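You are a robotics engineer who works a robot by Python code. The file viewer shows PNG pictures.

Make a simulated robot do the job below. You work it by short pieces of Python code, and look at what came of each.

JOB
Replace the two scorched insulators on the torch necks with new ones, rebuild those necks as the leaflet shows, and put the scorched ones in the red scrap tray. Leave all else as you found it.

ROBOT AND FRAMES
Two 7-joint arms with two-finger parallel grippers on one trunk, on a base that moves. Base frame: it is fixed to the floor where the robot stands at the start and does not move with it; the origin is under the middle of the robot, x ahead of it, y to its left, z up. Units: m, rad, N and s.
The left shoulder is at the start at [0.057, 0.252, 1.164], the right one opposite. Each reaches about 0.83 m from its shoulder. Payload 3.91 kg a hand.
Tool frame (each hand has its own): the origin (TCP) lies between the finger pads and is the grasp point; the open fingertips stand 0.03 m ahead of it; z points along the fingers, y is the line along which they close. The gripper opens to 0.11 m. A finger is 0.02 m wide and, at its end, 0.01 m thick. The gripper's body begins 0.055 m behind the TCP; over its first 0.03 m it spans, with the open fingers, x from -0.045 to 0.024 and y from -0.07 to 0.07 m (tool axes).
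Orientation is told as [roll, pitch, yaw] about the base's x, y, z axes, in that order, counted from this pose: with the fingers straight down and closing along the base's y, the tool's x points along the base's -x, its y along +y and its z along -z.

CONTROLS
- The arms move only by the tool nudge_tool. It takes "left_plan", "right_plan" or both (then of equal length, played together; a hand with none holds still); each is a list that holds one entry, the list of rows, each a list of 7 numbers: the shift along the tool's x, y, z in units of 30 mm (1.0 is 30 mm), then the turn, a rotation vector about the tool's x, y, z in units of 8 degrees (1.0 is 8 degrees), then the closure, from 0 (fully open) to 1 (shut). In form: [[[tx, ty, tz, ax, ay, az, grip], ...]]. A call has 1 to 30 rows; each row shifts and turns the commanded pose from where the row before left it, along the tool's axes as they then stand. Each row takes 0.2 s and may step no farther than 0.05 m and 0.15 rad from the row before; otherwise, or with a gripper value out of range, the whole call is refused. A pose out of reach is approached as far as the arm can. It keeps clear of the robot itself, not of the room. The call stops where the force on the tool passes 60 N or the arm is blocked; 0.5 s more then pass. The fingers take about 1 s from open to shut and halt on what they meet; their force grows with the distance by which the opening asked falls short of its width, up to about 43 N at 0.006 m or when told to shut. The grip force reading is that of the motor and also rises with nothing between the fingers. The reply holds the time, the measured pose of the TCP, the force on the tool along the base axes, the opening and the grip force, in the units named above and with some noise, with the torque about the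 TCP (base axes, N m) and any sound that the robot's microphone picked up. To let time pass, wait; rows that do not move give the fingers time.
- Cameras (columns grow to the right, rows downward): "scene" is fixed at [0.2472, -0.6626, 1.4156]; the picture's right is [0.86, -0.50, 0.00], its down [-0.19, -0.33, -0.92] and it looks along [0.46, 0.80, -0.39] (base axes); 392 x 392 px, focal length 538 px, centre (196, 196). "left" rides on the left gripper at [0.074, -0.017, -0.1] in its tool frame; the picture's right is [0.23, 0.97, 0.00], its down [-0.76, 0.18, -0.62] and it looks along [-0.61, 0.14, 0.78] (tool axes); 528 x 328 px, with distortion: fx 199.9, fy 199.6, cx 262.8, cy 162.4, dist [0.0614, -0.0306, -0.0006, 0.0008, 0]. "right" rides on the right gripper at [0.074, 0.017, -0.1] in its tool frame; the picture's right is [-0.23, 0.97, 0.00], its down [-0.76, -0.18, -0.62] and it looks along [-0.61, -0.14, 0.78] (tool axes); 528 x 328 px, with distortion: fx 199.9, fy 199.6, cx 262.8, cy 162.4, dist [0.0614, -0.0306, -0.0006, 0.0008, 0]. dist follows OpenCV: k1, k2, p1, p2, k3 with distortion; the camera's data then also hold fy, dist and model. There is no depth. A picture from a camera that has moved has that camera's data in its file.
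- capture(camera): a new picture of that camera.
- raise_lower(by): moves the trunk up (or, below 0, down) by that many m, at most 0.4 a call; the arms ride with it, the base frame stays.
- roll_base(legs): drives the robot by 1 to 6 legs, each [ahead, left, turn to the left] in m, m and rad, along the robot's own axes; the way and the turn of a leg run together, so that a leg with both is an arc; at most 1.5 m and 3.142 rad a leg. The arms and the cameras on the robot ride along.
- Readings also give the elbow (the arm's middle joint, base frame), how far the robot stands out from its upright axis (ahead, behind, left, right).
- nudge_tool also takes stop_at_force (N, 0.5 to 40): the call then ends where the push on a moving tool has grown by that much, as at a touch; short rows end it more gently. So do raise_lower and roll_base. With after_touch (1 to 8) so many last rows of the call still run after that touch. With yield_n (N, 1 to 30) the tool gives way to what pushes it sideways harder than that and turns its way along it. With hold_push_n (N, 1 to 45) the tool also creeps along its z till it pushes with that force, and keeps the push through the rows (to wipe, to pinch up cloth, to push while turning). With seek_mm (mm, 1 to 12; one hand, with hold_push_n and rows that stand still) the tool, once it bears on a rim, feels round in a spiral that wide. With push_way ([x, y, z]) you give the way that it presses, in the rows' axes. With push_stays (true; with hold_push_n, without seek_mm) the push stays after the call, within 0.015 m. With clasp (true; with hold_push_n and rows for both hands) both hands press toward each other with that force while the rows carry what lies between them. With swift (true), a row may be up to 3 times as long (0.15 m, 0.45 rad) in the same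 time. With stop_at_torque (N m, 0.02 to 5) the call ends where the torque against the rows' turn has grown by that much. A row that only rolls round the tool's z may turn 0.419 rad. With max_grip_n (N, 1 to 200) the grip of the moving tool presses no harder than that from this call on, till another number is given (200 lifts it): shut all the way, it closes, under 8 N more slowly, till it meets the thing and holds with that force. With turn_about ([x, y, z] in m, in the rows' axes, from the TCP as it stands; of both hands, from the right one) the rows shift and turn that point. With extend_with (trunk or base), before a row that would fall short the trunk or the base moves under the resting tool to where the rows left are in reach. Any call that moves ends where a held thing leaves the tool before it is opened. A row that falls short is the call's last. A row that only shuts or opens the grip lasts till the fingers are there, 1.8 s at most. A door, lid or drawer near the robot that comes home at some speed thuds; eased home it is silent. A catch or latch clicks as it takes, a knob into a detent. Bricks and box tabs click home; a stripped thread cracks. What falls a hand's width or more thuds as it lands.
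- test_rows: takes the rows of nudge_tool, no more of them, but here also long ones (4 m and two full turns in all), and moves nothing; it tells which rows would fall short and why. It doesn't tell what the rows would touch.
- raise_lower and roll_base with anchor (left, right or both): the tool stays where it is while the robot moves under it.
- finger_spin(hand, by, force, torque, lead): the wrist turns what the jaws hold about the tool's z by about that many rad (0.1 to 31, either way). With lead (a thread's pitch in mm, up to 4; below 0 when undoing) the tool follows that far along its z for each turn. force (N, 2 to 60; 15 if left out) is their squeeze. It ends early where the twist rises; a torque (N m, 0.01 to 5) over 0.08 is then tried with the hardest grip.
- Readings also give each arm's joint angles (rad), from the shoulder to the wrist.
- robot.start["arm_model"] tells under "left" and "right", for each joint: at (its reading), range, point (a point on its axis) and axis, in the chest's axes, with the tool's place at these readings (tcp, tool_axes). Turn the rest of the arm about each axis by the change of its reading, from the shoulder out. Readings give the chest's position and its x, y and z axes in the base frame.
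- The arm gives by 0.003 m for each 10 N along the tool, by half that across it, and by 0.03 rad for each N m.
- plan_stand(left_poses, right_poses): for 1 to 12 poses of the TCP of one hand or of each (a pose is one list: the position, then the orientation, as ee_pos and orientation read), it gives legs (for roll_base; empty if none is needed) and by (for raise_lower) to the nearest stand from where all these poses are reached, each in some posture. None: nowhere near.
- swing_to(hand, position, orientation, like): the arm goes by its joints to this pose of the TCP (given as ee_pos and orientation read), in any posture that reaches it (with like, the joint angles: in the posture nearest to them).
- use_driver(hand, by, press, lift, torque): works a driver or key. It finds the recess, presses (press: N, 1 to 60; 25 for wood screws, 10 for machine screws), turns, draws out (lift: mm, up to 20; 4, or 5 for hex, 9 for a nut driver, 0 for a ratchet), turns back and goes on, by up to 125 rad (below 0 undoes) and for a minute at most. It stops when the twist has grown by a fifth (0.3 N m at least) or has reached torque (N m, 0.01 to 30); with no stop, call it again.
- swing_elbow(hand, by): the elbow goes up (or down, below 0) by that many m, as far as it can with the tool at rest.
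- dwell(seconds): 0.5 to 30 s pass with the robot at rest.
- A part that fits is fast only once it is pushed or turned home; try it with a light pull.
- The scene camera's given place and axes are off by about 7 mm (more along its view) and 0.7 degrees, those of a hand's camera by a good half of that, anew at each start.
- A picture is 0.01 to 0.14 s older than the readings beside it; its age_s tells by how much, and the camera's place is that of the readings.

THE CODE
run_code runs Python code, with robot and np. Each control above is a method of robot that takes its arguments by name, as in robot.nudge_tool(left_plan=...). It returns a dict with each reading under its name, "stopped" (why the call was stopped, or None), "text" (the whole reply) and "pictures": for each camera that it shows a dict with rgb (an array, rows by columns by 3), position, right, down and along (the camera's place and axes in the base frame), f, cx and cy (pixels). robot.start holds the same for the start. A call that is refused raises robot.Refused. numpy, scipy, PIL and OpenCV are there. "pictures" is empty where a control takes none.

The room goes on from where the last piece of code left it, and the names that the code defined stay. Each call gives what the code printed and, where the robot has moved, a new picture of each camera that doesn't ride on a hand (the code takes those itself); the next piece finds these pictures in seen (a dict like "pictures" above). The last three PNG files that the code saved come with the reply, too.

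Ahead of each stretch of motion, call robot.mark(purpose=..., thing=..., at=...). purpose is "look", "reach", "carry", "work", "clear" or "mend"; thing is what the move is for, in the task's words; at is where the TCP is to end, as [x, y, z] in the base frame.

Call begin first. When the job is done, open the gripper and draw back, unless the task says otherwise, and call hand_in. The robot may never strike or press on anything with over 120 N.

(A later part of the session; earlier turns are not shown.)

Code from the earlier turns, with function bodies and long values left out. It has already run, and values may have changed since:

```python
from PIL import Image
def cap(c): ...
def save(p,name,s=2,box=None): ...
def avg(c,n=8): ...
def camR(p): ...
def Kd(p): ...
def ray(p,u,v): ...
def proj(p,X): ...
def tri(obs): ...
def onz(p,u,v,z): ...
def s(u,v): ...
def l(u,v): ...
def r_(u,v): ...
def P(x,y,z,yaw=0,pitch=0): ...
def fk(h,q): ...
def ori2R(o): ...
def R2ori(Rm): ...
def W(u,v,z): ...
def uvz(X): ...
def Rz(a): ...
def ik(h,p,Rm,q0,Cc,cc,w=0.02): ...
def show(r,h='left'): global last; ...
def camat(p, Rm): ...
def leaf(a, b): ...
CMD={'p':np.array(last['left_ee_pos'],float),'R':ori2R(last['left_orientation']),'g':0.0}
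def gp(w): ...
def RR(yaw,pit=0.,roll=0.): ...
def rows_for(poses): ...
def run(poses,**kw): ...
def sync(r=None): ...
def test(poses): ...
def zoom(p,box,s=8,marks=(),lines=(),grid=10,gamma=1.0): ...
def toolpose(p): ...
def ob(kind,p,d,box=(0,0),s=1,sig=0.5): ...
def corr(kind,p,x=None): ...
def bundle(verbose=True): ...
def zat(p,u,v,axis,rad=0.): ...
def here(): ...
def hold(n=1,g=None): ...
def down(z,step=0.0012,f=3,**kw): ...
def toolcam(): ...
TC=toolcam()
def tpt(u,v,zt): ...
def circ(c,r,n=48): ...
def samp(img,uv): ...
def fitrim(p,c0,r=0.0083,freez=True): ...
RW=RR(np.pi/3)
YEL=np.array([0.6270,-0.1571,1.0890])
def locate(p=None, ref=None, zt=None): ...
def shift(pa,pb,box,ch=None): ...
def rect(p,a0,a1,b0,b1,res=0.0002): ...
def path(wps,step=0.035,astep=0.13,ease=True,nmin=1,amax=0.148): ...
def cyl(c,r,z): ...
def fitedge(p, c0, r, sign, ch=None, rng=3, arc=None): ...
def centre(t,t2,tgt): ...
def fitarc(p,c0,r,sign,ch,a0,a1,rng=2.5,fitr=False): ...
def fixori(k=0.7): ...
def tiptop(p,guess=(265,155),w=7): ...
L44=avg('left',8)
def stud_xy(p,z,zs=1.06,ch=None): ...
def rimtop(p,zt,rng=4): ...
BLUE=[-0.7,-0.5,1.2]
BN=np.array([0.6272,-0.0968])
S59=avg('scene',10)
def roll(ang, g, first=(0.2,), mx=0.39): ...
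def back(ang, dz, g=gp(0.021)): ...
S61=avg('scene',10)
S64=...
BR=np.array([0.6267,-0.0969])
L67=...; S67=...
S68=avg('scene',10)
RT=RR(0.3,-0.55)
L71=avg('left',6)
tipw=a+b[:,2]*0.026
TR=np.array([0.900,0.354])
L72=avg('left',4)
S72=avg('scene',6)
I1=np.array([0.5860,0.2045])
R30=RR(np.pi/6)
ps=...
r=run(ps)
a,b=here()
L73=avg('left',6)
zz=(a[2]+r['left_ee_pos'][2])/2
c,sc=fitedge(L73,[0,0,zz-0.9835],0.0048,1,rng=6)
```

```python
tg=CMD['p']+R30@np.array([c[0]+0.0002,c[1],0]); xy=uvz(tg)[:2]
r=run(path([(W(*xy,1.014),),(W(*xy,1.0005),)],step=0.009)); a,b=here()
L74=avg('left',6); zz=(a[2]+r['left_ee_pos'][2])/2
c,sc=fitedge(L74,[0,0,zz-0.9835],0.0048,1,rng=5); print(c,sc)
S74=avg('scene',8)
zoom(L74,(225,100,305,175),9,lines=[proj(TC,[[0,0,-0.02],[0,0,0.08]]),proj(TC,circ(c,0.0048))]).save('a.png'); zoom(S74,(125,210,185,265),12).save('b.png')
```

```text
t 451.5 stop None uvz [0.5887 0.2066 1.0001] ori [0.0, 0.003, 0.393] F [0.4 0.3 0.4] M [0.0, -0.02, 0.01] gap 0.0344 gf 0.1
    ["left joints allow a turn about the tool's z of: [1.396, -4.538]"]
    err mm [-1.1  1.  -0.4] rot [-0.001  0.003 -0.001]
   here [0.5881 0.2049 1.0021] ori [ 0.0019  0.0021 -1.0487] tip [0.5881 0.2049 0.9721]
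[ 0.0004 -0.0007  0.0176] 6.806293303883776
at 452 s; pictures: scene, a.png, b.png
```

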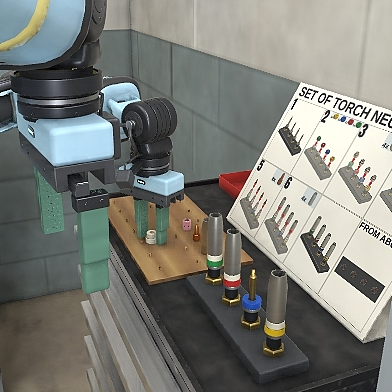

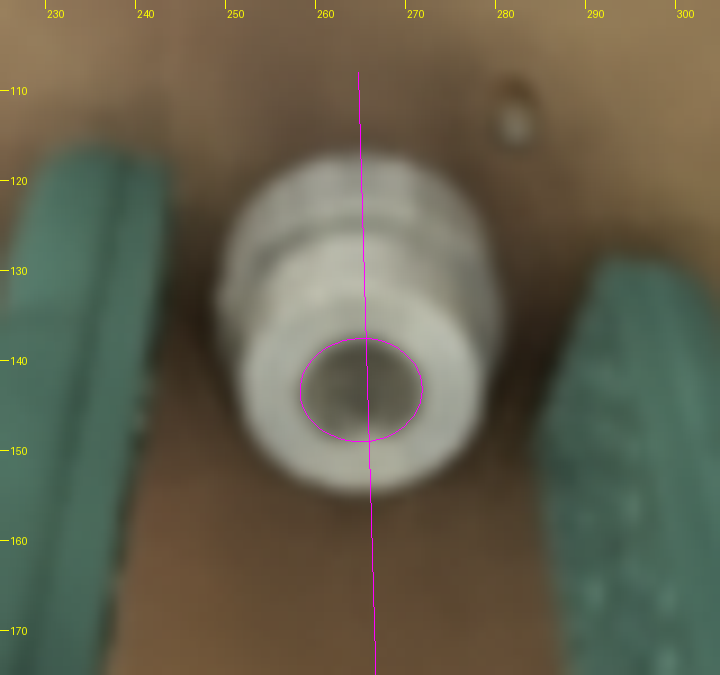

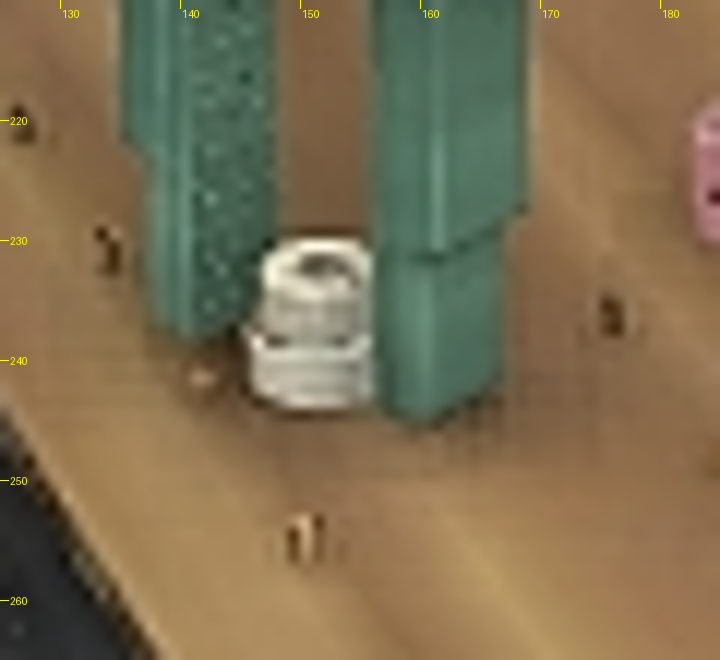

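```python
tg=CMD['p']+R30@np.array([0.0003,-0.0006,0.0008])
r=run([(tg,R30,gp(0.030))]+[(tg,R30,1.0)]*4,max_grip_n=18)
robot.mark(purpose='carry',thing='new insulator',at=list(W(*BN,1.052)))
c0=uvz(CMD['p'])
r=run(path([(W(c0[0],c0[1],1.035),),(W(0.595,0.13,1.115),RR(0.7)),(W(0.61,0.02,1.142),RR(0.92)),(W(0.625,-0.08,1.138),RW),(W(0.6275,-0.097,1.118),),(W(0.6275,-0.097,1.102),)],step=0.033))
t,t2,a,L75=locate(avg('left',8),YEL); S75=avg('scene',10)
c,sc=fitedge(L75,[0,0,0.0165],0.0048,1); print('in hand',c,sc, stud_xy(L75,(t[2]+t2[2])/2,1.05,BLUE))
zoom(L75,(220,60,310,180),8,gamma=0.8,lines=[proj(TC,[[0,0,-0.02],[0,0,0.1]]),proj(TC,circ(c,0.0048))]).save('a.png')
zoom(S75,(230,235,280,315),11,grid=5).save('b.png')
```

```text
t 453.2 stop None uvz [0.5874 0.2055 0.9993] ori [0.0, 0.003, 0.393] F [-0.4  0.   0. ] M [0.0, 0.02, 0.0] gap 0.0214 gf 15.8
    ['left_mean force: [0.29, -0.02, 0.11]', "left joints allow a turn about the tool's z of: [1.396, -4.538]"]
    err mm [-2.4  0.6 -0.4] rot [-0.001  0.003 -0.001]
t 456.4 stop None uvz [ 0.6281 -0.0979  1.0996] ori [-0.004, 0.003, 0.913] F [1.1 0.8 0.6] M [0.02, 0.01, 0.01] gap 0.0214 gf 16.5
    ["left joints allow a turn about the tool's z of: [2.094, -4.014]"]
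    err mm [ 0.6 -0.9 -2.4] rot [-0.005 -0.001 -0.004]
   rim says TCP [ 0.6279 -0.0968  1.1003] [ 0.6281 -0.0966  1.0991] score 206 | pose [ 0.6292 -0.0964  1.0991] | cmd [ 0.6275 -0.097   1.102 ] tilt [ 2.4 -2.7]
in hand [-0.0005  0.0002  0.0165] 5.896546520797965 [0.0015 0.0012]
at 456 s; pictures: scene, a.png, b.png
```

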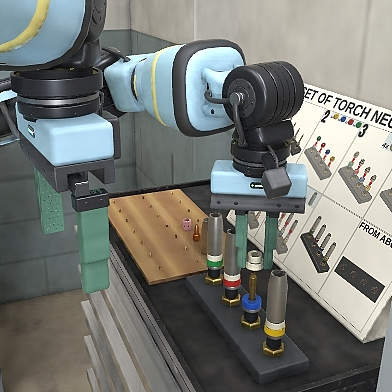

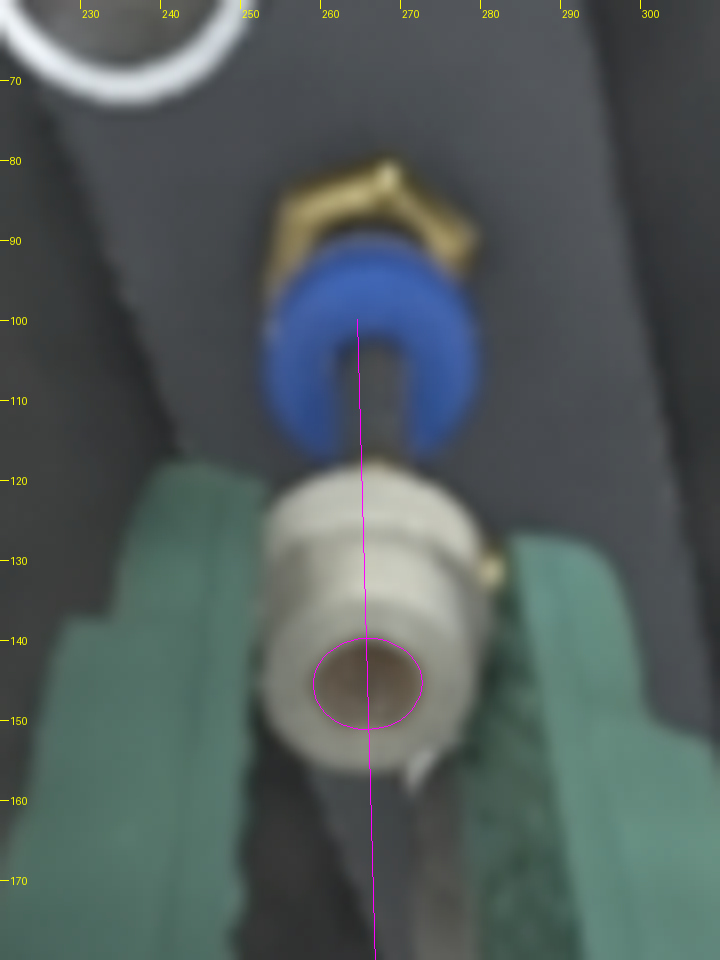

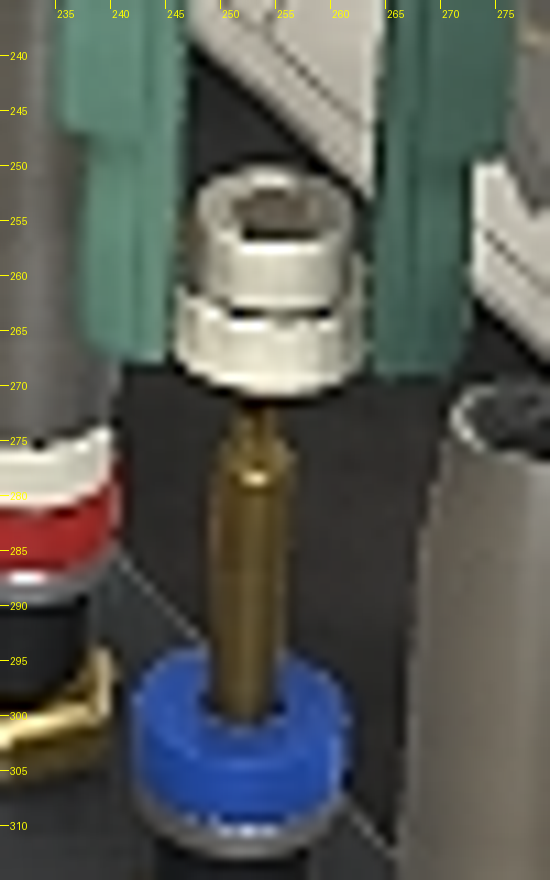

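```python
CMD['p'][2]=1.0997
xy=centre(t,t2,BR)
r=run([(W(*xy,z),RW,1.0) for z in (1.098,1.095,1.0915,1.088)],stop_at_force=5)
t,t2,a,L76=locate(avg('left',8),YEL); s_=stud_xy(L76,(t[2]+t2[2])/2,1.05,BLUE); print(s_)
if not r['stopped']:
    d1=BR-(t[:2]+t2[:2])/2; d2=uvz(RW@np.r_[s_-[0.0007,0.0003],0])[:2]; print(d1*1000,d2*1000)
    xy=uvz(CMD['p'])[:2]+(d1+d2)/2
    r=run([(W(*xy,1.087),RW,1.0)]+[(W(*xy,z),RW,1.0) for z in list(np.arange(1.085,1.078,-0.002))+list(np.arange(1.076,1.0545,-0.004))+[1.0545]],stop_at_force=10)
    if not r['stopped']: r=down(1.046,step=0.001,f=4)
    else: CMD['p'][2]=r['left_ee_pos'][2]
t,t2,a,L77=locate(avg('left',8),YEL); S77=avg('scene',10)
zoom(L77,(220,80,310,180),8,gamma=0.8).save('a.png')
Image.fromarray(np.hstack([np.array(zoom(p,(232,255,272,318),14,grid=5)) for p in (S68,S77)])).save('b.png')
```

```text
offset mm [-1.32 -0.19]
t 457.6 stop None uvz [ 0.6268 -0.0971  1.0908] ori [-0.002, 0.003, 0.913] F [-0.1 -0.6  0.2] M [0.01, 0.0, 0.03] gap 0.0214 gf 16.4
    ["left joints allow a turn about the tool's z of: [2.094, -4.014]"]
    err mm [0.6 0.1 2.8] rot [-0.004  0.    -0.004]
   rim says TCP [ 0.6256 -0.0969  1.0911] [ 0.6258 -0.0968  1.0903] score 210 | pose [ 0.6264 -0.0975  1.0903] | cmd [ 0.6262 -0.0972  1.088 ] tilt [ 2.2 -2.5]
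[ 0.0002 -0.0008]
[ 1.0039 -0.0759] [ 1.2102 -0.1278]
t 460.4 stop None uvz [ 0.6278 -0.0965  1.0568] ori [-0.007, 0.002, 0.913] F [2.1 0.6 0.7] M [-0.01, -0.06, -0.01] gap 0.0214 gf 16.2
    ["left joints allow a turn about the tool's z of: [2.094, -3.84]"]
    err mm [0.5 0.8 2.3] rot [-0.006 -0.004 -0.004]
t 462.9 stop stopped in row 9 (left hand): the force on the tool changed by as much as was asked; the commanded pose now lies on the row's line, as far along as the tool got uvz [ 0.6271 -0.0967  1.0506] ori [-0.006, 0.001, 0.913] F [ 2.5 -0.3  0.9] M [-0.01, -0.04, 0.03] gap 0.0214 gf 15.7
    ["left joints allow a turn about the tool's z of: [2.094, -3.84]", "stopped in row 9 (left hand): the force on the tool changed by as much as was asked; the commanded pose now lies on the row's line, as far along as the tool got"]
    err mm [-0.2  0.6  4.6] rot [-0.004 -0.004 -0.004]
   rim says TCP [ 0.6262 -0.0968  1.0506] [ 0.6262 -0.0968  1.0506] score 190 | pose [ 0.6272 -0.0979  1.0506] | cmd [ 0.6273 -0.0973  1.0506] tilt [ 3.  -4.1]
at 463 s; pictures: scene, a.png, b.png
```

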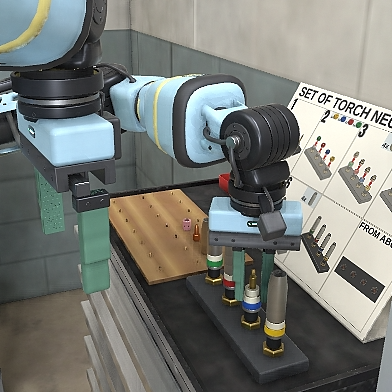

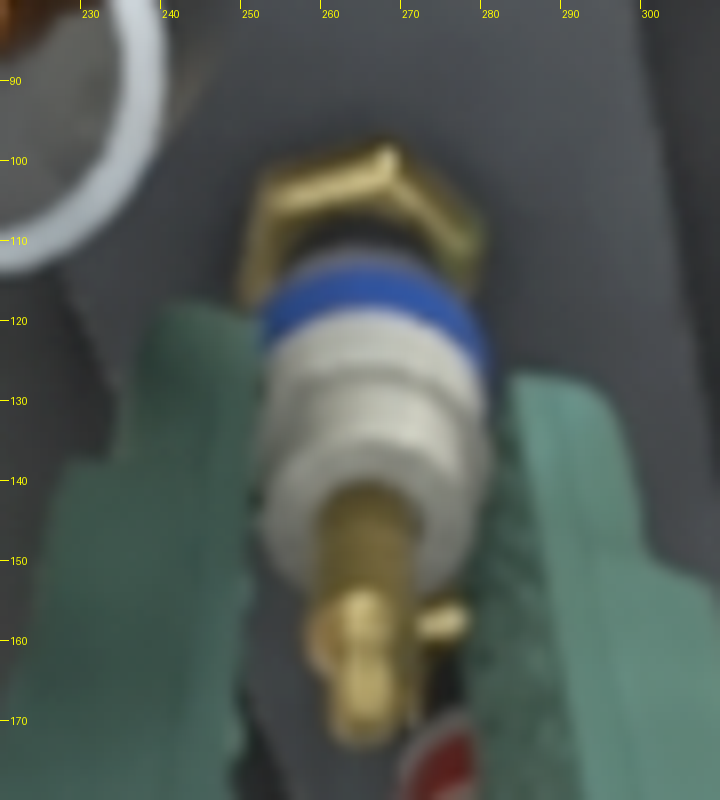

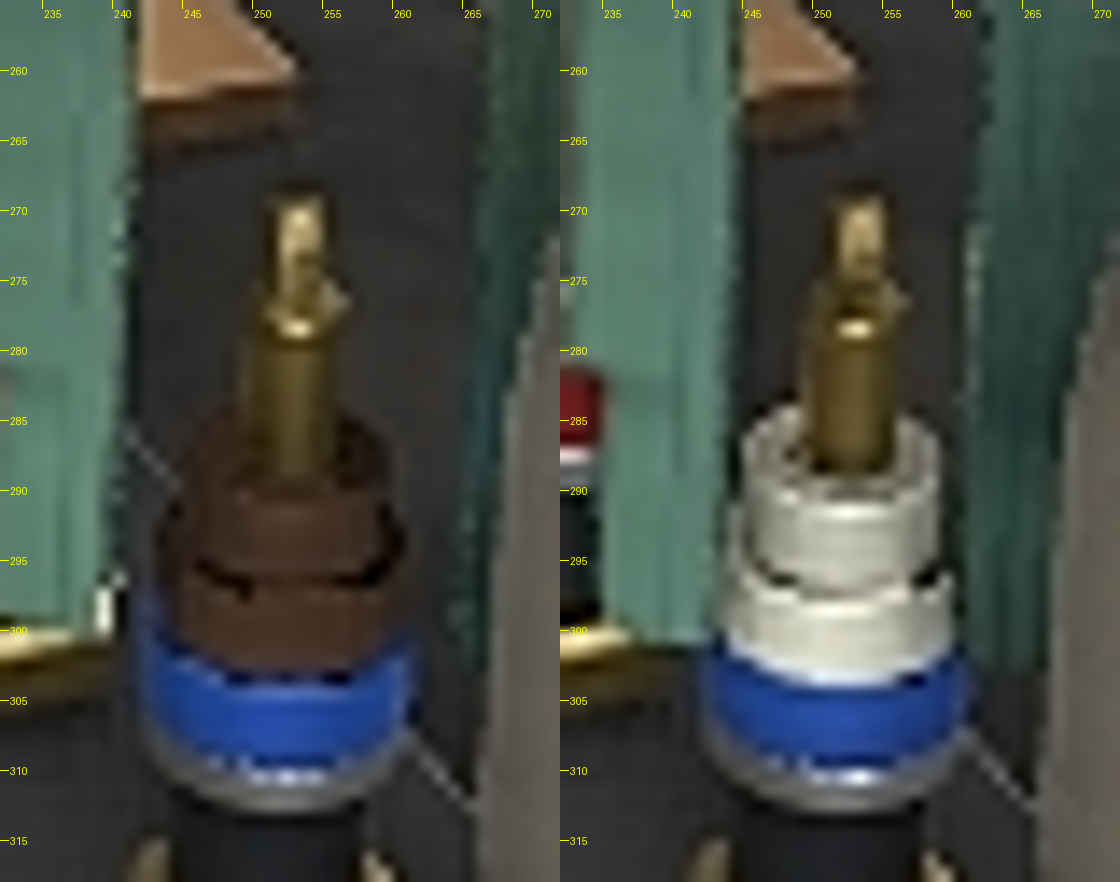

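```python
robot.mark(purpose='clear',thing='new insulator',at=list(W(*BN,1.13)))
r=run(hold(1,gp(0.032))); fixori(0.5)
DP=np.array([0.6645,0.229])
robot.mark(purpose='reach',thing='diffuser of the blue neck',at=list(W(*DP,1.002)))
r=run(path([(W(0.6272,-0.097,1.09),RW),(W(0.63,-0.088,1.132),),(W(0.648,0.0,1.142),),(W(0.66,0.13,1.108),),(W(0.6645,0.222,1.045),None,gp(0.029)),(W(*DP,1.0025),)],step=0.035)); a,b=here()
L78=avg('left',8); S78=avg('scene',8); zz=(a[2]+r['left_ee_pos'][2])/2
c,sc=fitedge(L78,[0,0,zz-0.9833],0.0047,1,ch=[1,0,1],rng=5); print(c,sc)
Image.fromarray(np.hstack([np.array(zoom(p,(240,105,295,170),10,lines=[proj(TC,[[0,0,-0.02],[0,0,0.08]])])) for p in (L67,L78)])).save('a.png'); zoom(S78,(165,195,290,330),7).save('b.png')
```

```text
t 463.5 stop None uvz [ 0.6257 -0.0976  1.0511] ori [0.002, 0.004, 0.914] F [ 0.1  0.4 -0.4] M [-0.01, -0.03, 0.0] gap 0.0317 gf 0.0
    ['left_mean force: [1.3, -0.48, -0.03]', "left joints allow a turn about the tool's z of: [2.094, -3.84]"]
    err mm [-1.6 -0.3  0.5] rot [-0.002  0.004 -0.003]
t 467.1 stop None uvz [0.6652 0.231  1.0029] ori [0.0, -0.003, 0.92] F [ 0.1 -0.1 -0.6] M [-0.01, 0.01, -0.05] gap 0.0288 gf 0.0
    ["left joints allow a turn about the tool's z of: [1.745, -4.189]"]
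    err mm [0.7 2.  0.4] rot [ 0.002 -0.002  0.003]
   here [0.663  0.2309 1.0023] ori [ 0.0023 -0.0023 -0.5184] tip [0.663  0.231  0.9723]
[ 0.0001 -0.0012  0.0193] 9.41336304296234
at 467 s; pictures: scene, a.png, b.png
```

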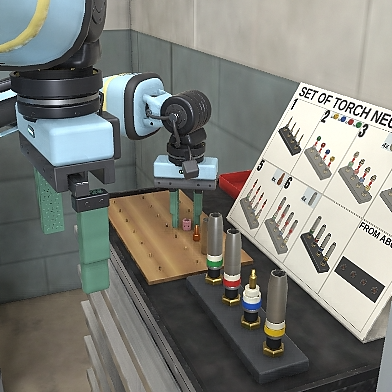

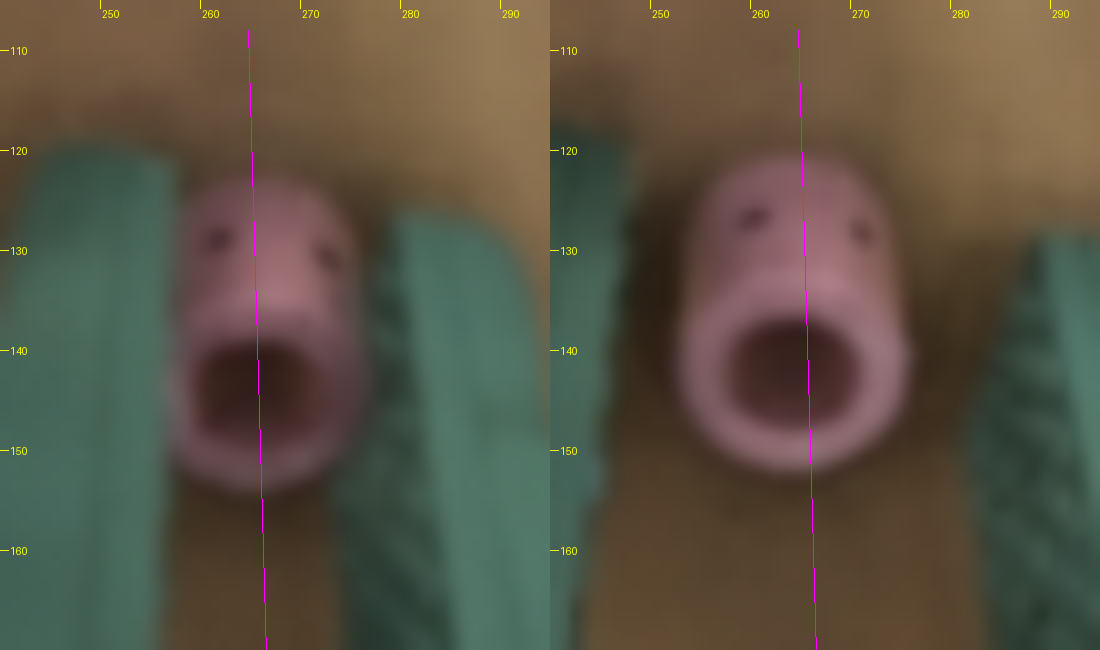

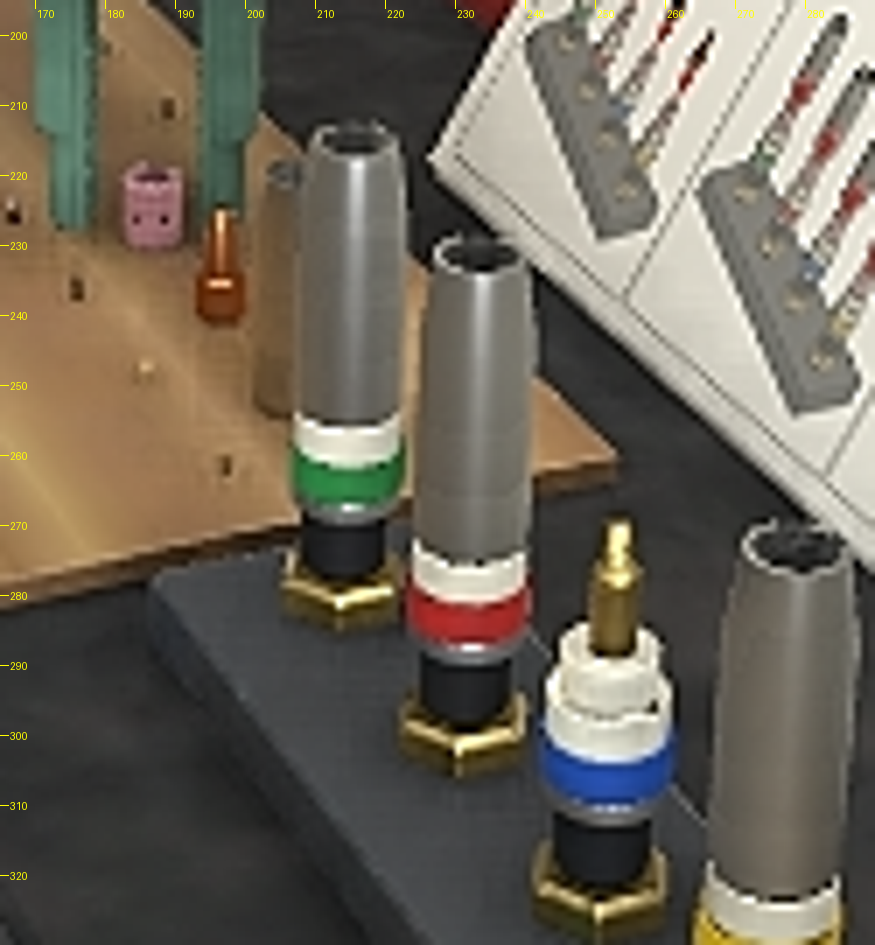

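```python
tg=CMD['p']+RW@np.array([0.0003,-0.0011,0.0003])
r=run([(tg,RW,gp(0.024))]+[(tg,RW,1.0)]*4,max_grip_n=14); a,b=here(); zg=(a[2]+r['left_ee_pos'][2])/2
robot.mark(purpose='carry',thing='diffuser of the blue neck',at=list(W(*BN,1.072)))
c0=uvz(CMD['p'])
r=run(path([(W(c0[0],c0[1],1.04),),(W(0.66,0.14,1.11),),(W(0.648,0.02,1.145),),(W(0.63,-0.08,1.14),),(W(0.6272,-0.0972,1.12),),(W(0.6272,-0.0972,1.104),)],step=0.035))
t,t2,a,L79=locate(avg('left',8),YEL); S79=avg('scene',8)
ch,sc=fitedge(L79,[0,0,zg-0.9833],0.0047,1,ch=[1,0,1]); s_=stud_xy(L79,(t[2]+t2[2])/2,1.05,BLUE); print('in hand',ch,sc,'stud',s_)
def corr_xy(t,t2,s_,xh):
    d1=BR-uvz(RW@np.array([xh,0,0]))[:2]-(t[:2]+t2[:2])/2; d2=uvz(RW@np.r_[s_-[0.0007+xh,0.0003],0])[:2]; print('   corr mm',d1*1000,d2*1000)
    return uvz(CMD['p'])[:2]+0.6*d1+0.4*d2
xy=corr_xy(t,t2,s_,ch[0])
dz=CMD['p'][2]-(t[2]+t2[2])/2; print('dz',dz)
r=run([(W(*xy,z+dz),RW,1.0) for z in (1.1015,1.098,1.094,1.0905)],stop_at_force=5)
t,t2,a,L80=locate(avg('left',8),YEL); s_=stud_xy(L80,(t[2]+t2[2])/2,1.05,BLUE); xy=corr_xy(t,t2,s_,ch[0]); S80=avg('scene',8)
zoom(L80,(220,60,310,180),8,gamma=0.8,lines=[proj(TC,[[0,0,-0.02],[0,0,0.1]])]).save('a.png')
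zoom(S80,(230,235,280,315),11,grid=5).save('b.png')
```

```text
t 469.2 stop None uvz [0.6649 0.2302 1.0015] ori [0.0, -0.003, 0.92] F [-0.   0.3 -0.2] M [-0.01, 0.0, 0.02] gap 0.0151 gf 11.3
    ['left_mean force: [0.01, -0.03, 0.19]', "left joints allow a turn about the tool's z of: [1.745, -4.189]"]
    err mm [-0.4  2.  -0.7] rot [ 0.002 -0.002  0.003]
   here [0.6632 0.229  1.0014] ori [ 0.0031 -0.0027 -0.5174] tip [0.6631 0.2291 0.9714]
t 472.4 stop None uvz [ 0.6267 -0.0983  1.1031] ori [0.001, -0.003, 0.923] F [-0.8  0.1 -0.7] M [-0.02, 0.01, -0.01] gap 0.0151 gf 11.3
    ["left joints allow a turn about the tool's z of: [2.094, -4.014]"]
    err mm [-0.5 -1.1 -0.9] rot [ 0.003 -0.001  0.006]
   rim says TCP [ 0.626  -0.0976  1.1047] [ 0.6261 -0.0975  1.1038] score 208 | pose [ 0.6267 -0.0967  1.1038] | cmd [ 0.6272 -0.0972  1.104 ] tilt [0.1 3.9]
in hand [-0.0011 -0.0007  0.0181] 5.988650976244407 stud [ 0.0006 -0.0001]
   corr mm [ 0.0637 -0.2805] [-0.1334 -1.1207]
dz -0.0002500279023214258
t 473.7 stop None uvz [ 0.6269 -0.0976  1.0909] ori [0.001, 0.0, 0.92] F [ 0.4 -0.1 -0.8] M [0.02, -0.03, -0.01] gap 0.0151 gf 11.0
    ["left joints allow a turn about the tool's z of: [2.094, -4.014]"]
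    err mm [-0.2  0.2  0.7] rot [0.001 0.001 0.003]
   rim says TCP [ 0.6263 -0.098   1.0907] [ 0.6265 -0.0978  1.0896] score 205 | pose [ 0.6278 -0.0981  1.0896] | cmd [ 0.6272 -0.0978  1.0902] tilt [1.  4.7]
   corr mm [-0.2718  0.0185] [-0.3781 -0.7325]
at 474 s; pictures: scene, a.png, b.png
```

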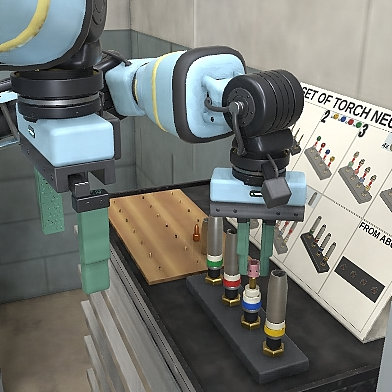

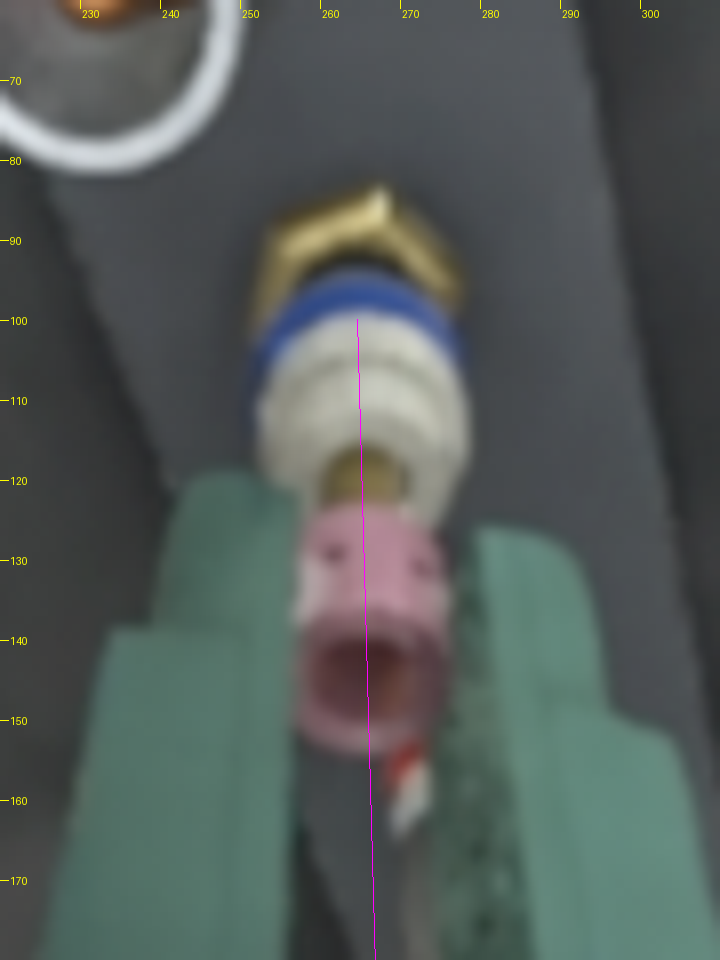

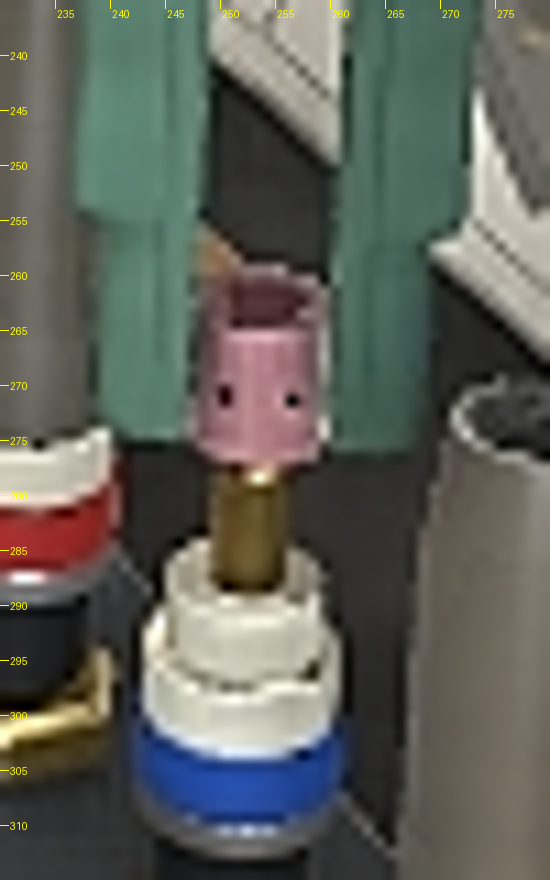

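```python
xy=uvz(CMD['p'])[:2]+[-0.0002,0.0]
r=run([(W(*xy,z),RW,1.0) for z in np.arange(1.088,1.0735,-0.0024)],stop_at_force=10)
if not r['stopped']: r=down(1.066,step=0.001,f=4)
else: CMD['p'][2]=r['left_ee_pos'][2]
t,t2,a,L81=locate(avg('left',8),YEL); S81=avg('scene',10)
zoom(L81,(220,80,310,180),8,gamma=0.8).save('a.png')
Image.fromarray(np.hstack([np.array(zoom(p,(232,255,272,318),14,grid=5)) for p in (S64,S81)])).save('b.png')
```

```text
t 475.4 stop None uvz [ 0.626  -0.0981  1.0736] ori [0.001, 0.0, 0.92] F [-0.1  0.1 -1. ] M [-0.01, 0.0, 0.01] gap 0.0151 gf 11.4
    ["left joints allow a turn about the tool's z of: [2.094, -3.84]"]
    err mm [-1.  -0.3 -0. ] rot [0.001 0.001 0.003]
t 477.1 stop stopped in row 6 (left hand): the force on the tool changed by as much as was asked; the commanded pose now lies on the row's line, as far along as the tool got uvz [ 0.6257 -0.0977  1.0717] ori [0.001, 0.0, 0.92] F [ 0.1  0.5 -0.2] M [-0.01, -0.02, 0.01] gap 0.0151 gf 11.0
    ["left joints allow a turn about the tool's z of: [2.094, -3.84]", "stopped in row 6 (left hand): the force on the tool changed by as much as was asked; the commanded pose now lies on the row's line, as far along as the tool got"]
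    err mm [-1.2  0.1  5.7] rot [0.001 0.001 0.003]
   rim says TCP [ 0.6259 -0.0981  1.0715] [ 0.6261 -0.098   1.0704] score 202 | pose [ 0.6266 -0.098   1.0704] | cmd [ 0.627  -0.0978  1.0717] tilt [0.4 3.1]
at 477 s; pictures: scene, a.png, b.png
```

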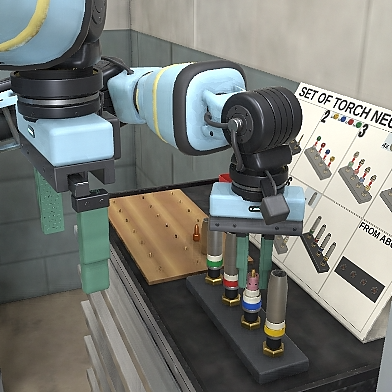

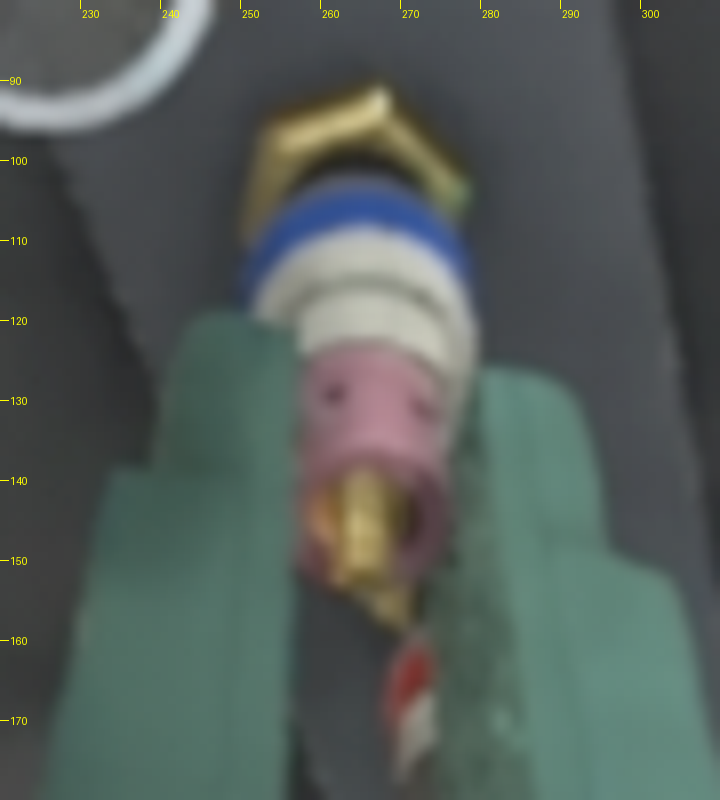

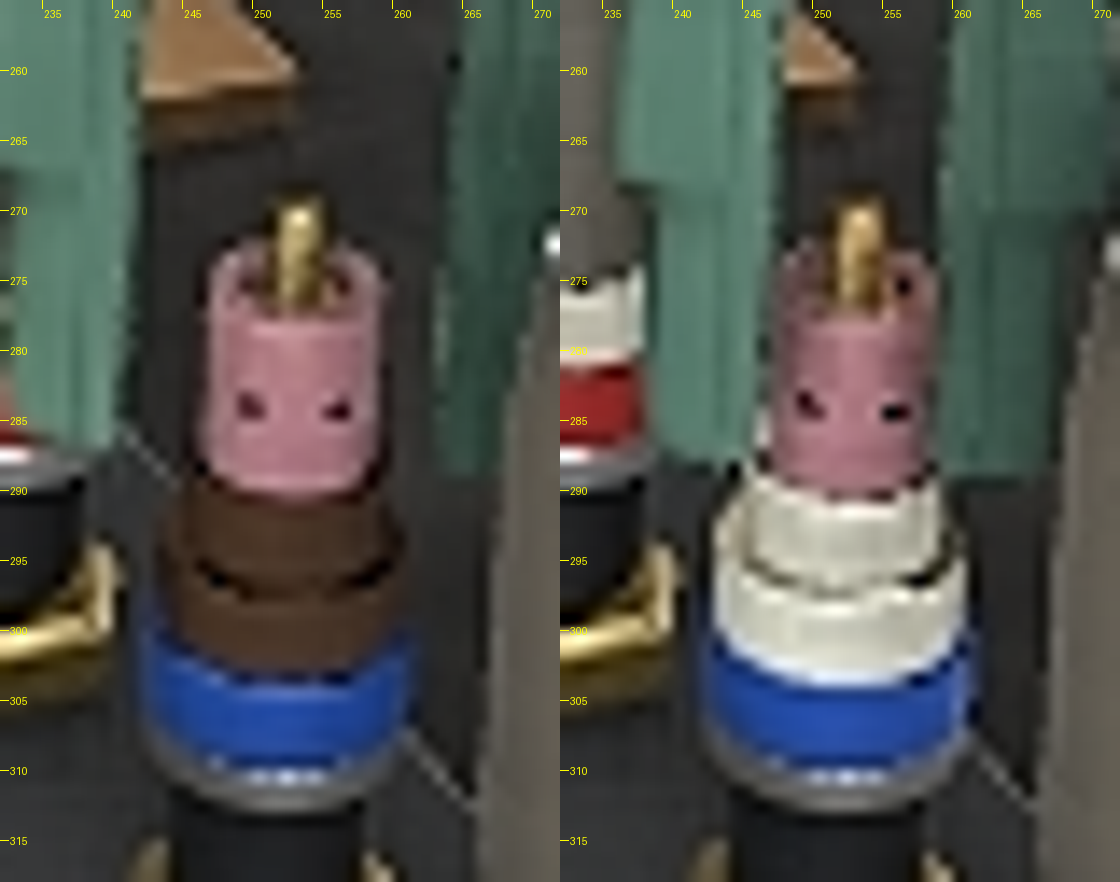

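```python
robot.mark(purpose='clear',thing='diffuser of the blue neck',at=list(W(*BN,1.13)))
r=run(hold(1,gp(0.028))); CMD['p'][2]=1.0712
TP=np.array([0.6640,0.1795])
robot.mark(purpose='reach',thing='contact tip of the blue neck',at=list(W(*TP,1.002)))
r=run(path([(W(0.627,-0.0975,1.10),RW),(W(0.63,-0.088,1.133),),(W(0.648,0.0,1.142),),(W(0.66,0.11,1.112),),(W(0.664,0.172,1.06),None,gp(0.025)),(W(*TP,1.035),),(W(*TP,1.0025),)],step=0.035)); a,b=here()
L82=avg('left',8); zz=(a[2]+r['left_ee_pos'][2])/2
uv=tiptop(L82,(266,152),5); h=tpt(*uv,zz-0.9966); print(uv,h)
Image.fromarray(np.hstack([np.array(zoom(p,(240,105,295,170),10,gamma=0.7,lines=[proj(TC,[[0,0,-0.02],[0,0,0.08]])])) for p in (L44,L82)])).save('a.png')
```

```text
t 477.6 stop None uvz [ 0.6257 -0.0978  1.0717] ori [0.001, 0.0, 0.92] F [-0.4 -0.1  0.4] M [-0.04, -0.03, 0.0] gap 0.0279 gf 0.0
    ['left_mean force: [-0.49, -0.47, 0.24]', "left joints allow a turn about the tool's z of: [2.094, -3.84]"]
    err mm [-1.3 -0.   0. ] rot [0.001 0.001 0.003]
t 480.6 stop None uvz [0.6625 0.1794 1.0019] ori [-0.001, 0.001, 0.92] F [0.3 0.3 0. ] M [0.0, -0.01, 0.03] gap 0.0249 gf 0.1
    ["left joints allow a turn about the tool's z of: [1.745, -4.189]"]
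    err mm [-1.5 -0.1 -0.6] rot [-0.001 -0.     0.003]
   here [0.6637 0.1793 1.0023] ori [-0.0004  0.0004 -0.5208] tip [0.6637 0.1792 0.9723]
(np.float64(265.5510428596818), np.float64(153.4879871335992)) [ 0.0004 -0.0005  0.0055]
at 481 s; pictures: scene, a.png
```

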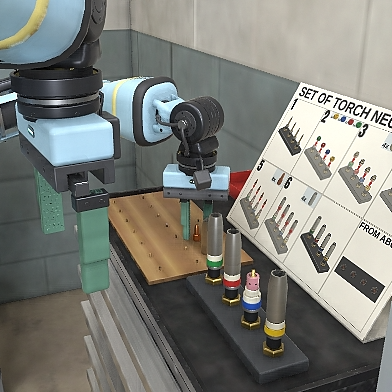

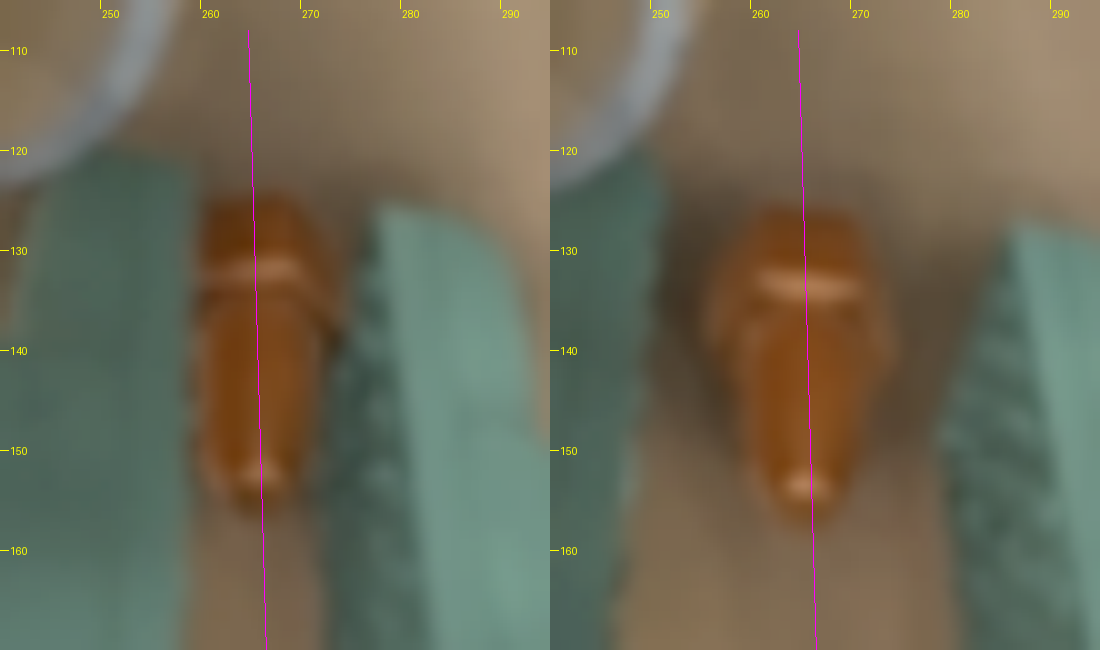

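```python
tg=CMD['p']+RW@np.array([-0.0008,-0.0002,-0.0003])
r=run([(tg,RW,gp(0.020))]+[(tg,RW,1.0)]*4,max_grip_n=16); a,b=here(); zg=(a[2]+r['left_ee_pos'][2])/2
L83=avg('left',8); uv=tiptop(L83,(266,152),5); hh=tpt(*uv,zg-0.9966); print(zg,uv,hh)
robot.mark(purpose='carry',thing='contact tip of the blue neck',at=list(W(*BN,1.093)))
c0=uvz(CMD['p'])
r=run(path([(W(c0[0],c0[1],1.05),),(W(0.66,0.12,1.115),),(W(0.648,0.02,1.146),),(W(0.63,-0.08,1.141),),(W(0.6274,-0.097,1.122),),(W(0.6274,-0.097,1.104),)],step=0.035))
t,t2,a,L84=locate(avg('left',8),YEL); S84=avg('scene',10)
s_=stud_xy(L84,(t[2]+t2[2])/2,1.06,BLUE); print(tiptop(L84,(266,152),4),s_)
xy=corr_xy(t,t2,s_,hh[0]-0.0014)
zoom(L84,(230,70,300,170),10,gamma=0.8,lines=[proj(TC,[[0,0,-0.02],[0,0,0.08]])]).save('a.png')
zoom(S84,(235,230,275,300),14,grid=5).save('b.png')
```

```text
t 482.6 stop None uvz [0.6649 0.1809 1.0006] ori [-0.001, 0.001, 0.92] F [ 0.3  0.1 -0.2] M [-0.03, 0.01, -0.02] gap 0.0126 gf 13.6
    ['left_mean force: [-0.05, -0.17, 0.11]', "left joints allow a turn about the tool's z of: [1.745, -4.189]"]
    err mm [ 0.3  0.8 -2.2] rot [-0.001 -0.     0.003]
   here [0.6641 0.1805 1.0011] ori [ 0.0002 -0.0001 -0.5192] tip [0.6641 0.1806 0.9711]
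1.0008574589253927 (np.float64(266.39544065108026), np.float64(152.53930056807448)) [ 0.0022 -0.0004  0.0043]
t 485.6 stop None uvz [ 0.6279 -0.0967  1.1049] ori [-0.001, 0.002, 0.92] F [ 0.4 -1.1 -0.5] M [-0.01, 0.05, -0.01] gap 0.0126 gf 13.7
    ["left joints allow a turn about the tool's z of: [2.094, -4.014]"]
    err mm [0.5 0.3 0.9] rot [-0.002  0.     0.003]
   rim says TCP [ 0.6266 -0.0956  1.1056] [ 0.6266 -0.0956  1.1052] score 210 | pose [ 0.6269 -0.0959  1.1052] | cmd [ 0.6274 -0.097   1.104 ] tilt [-0.   0.9]
(np.float64(266.064886657064), np.float64(152.07564999685042)) [ 0.0026 -0.0004]
   corr mm [ 0.4559 -0.6499] [ 0.0077 -1.3373]
at 486 s; pictures: scene, a.png, b.png
```

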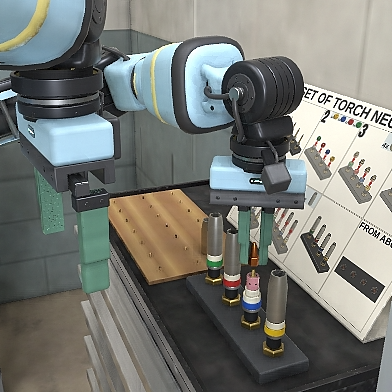

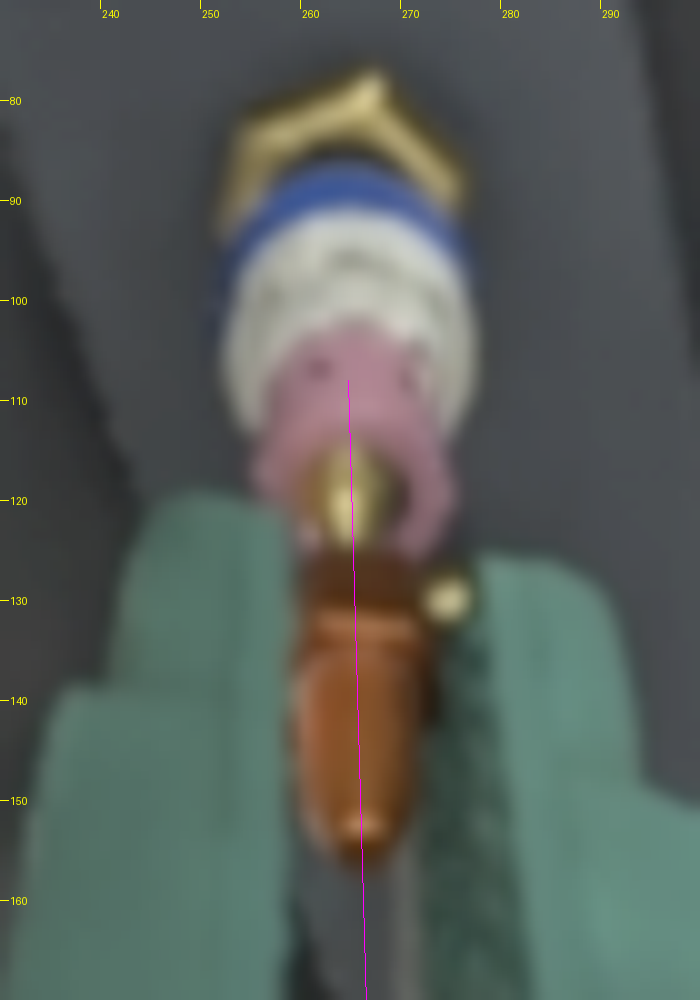

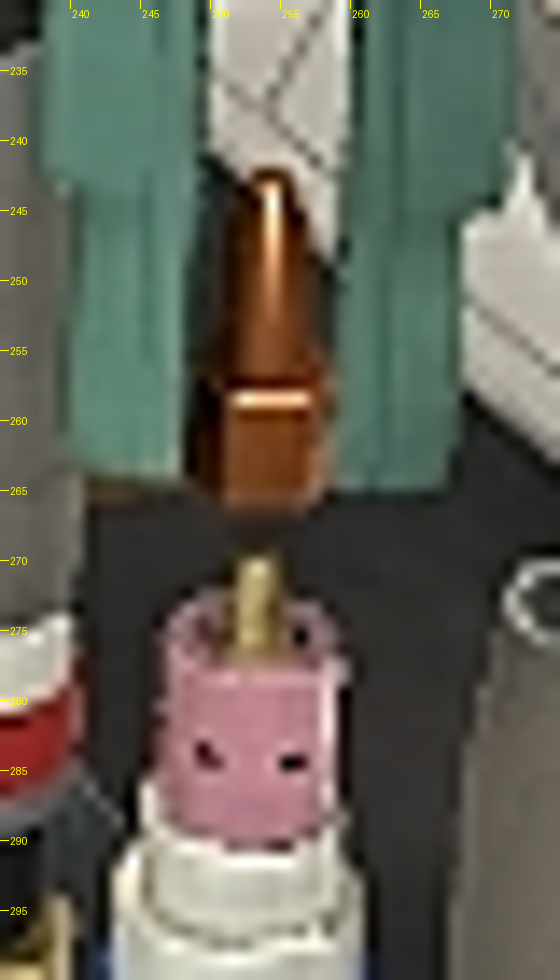

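```python
xy=uvz(CMD['p'])[:2]+[0.0001,-0.0013]
r=run([(W(*xy,z),RW,1.0) for z in (1.102,1.0995)])
t,t2,a,L85=locate(avg('left',8),YEL); s_=stud_xy(L85,(t[2]+t2[2])/2,1.06,BLUE); print(s_)
xy=corr_xy(t,t2,s_,0.0003); z0=CMD['p'][2]
r=run([(W(*xy,z0-0.0005),RW,1.0)]+[(W(*xy,z),RW,1.0) for z in np.arange(z0-0.0015,1.087,-0.0012)],stop_at_force=5)
if r['stopped']: CMD['p'][2]=r['left_ee_pos'][2]
t,t2,a,L86=locate(avg('left',8),YEL); S86=avg('scene',10); print(tiptop(L86,(266,152),4),stud_xy(L86,(t[2]+t2[2])/2,1.06,BLUE)); print(r['left_joint angles'])
zoom(L86,(230,70,300,170),10,gamma=0.8).save('a.png')
Image.fromarray(np.hstack([np.array(zoom(p,(238,243,270,305),14,grid=5)) for p in (S59,S61,S86)])).save('b.png')
```

```text
t 486.4 stop None uvz [ 0.6272 -0.0976  1.0995] ori [-0.001, 0.0, 0.92] F [-0.1 -0.  -0.4] M [0.01, 0.01, -0.02] gap 0.0126 gf 13.0
    ["left joints allow a turn about the tool's z of: [2.094, -4.014]"]
    err mm [-0.3  0.7  0. ] rot [-0.001 -0.001  0.003]
   rim says TCP [ 0.6262 -0.0979  1.1004] [ 0.6264 -0.0977  1.099 ] score 201 | pose [ 0.6267 -0.0981  1.099 ] | cmd [ 0.6275 -0.0983  1.0995] tilt [0.2 0. ]
[0.0006 0.0002]
   corr mm [0.5638 1.1366] [0.2802 0.3575]
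t 488.9 stop stopped in row 10 (left hand): the force on the tool changed by as much as was asked; the commanded pose now lies on the row's line, as far along as the tool got uvz [ 0.6277 -0.0977  1.0912] ori [-0.001, 0.0, 0.92] F [-0.2 -0.5  0.7] M [0.02, 0.02, 0.01] gap 0.0126 gf 13.6
    ["left joints allow a turn about the tool's z of: [2.094, -4.014]", "stopped in row 10 (left hand): the force on the tool changed by as much as was asked; the commanded pose now lies on the row's line, as far along as the tool got"]
    err mm [-0.3 -0.2  4. ] rot [-0.001 -0.001  0.003]
   rim says TCP [ 0.6266 -0.0972  1.0922] [ 0.6265 -0.0973  1.0926] score 206 | pose [ 0.6275 -0.0967  1.0926] | cmd [ 0.628  -0.0975  1.0912] tilt [ 1.9 -0. ]
(np.float64(261.6224407474544), np.float64(151.7345526174959)) [0.0008 0.0004]
[2.262, -0.091, -1.581, 1.161, -1.311, 1.644, -0.843]
at 489 s; pictures: scene, a.png, b.png
```

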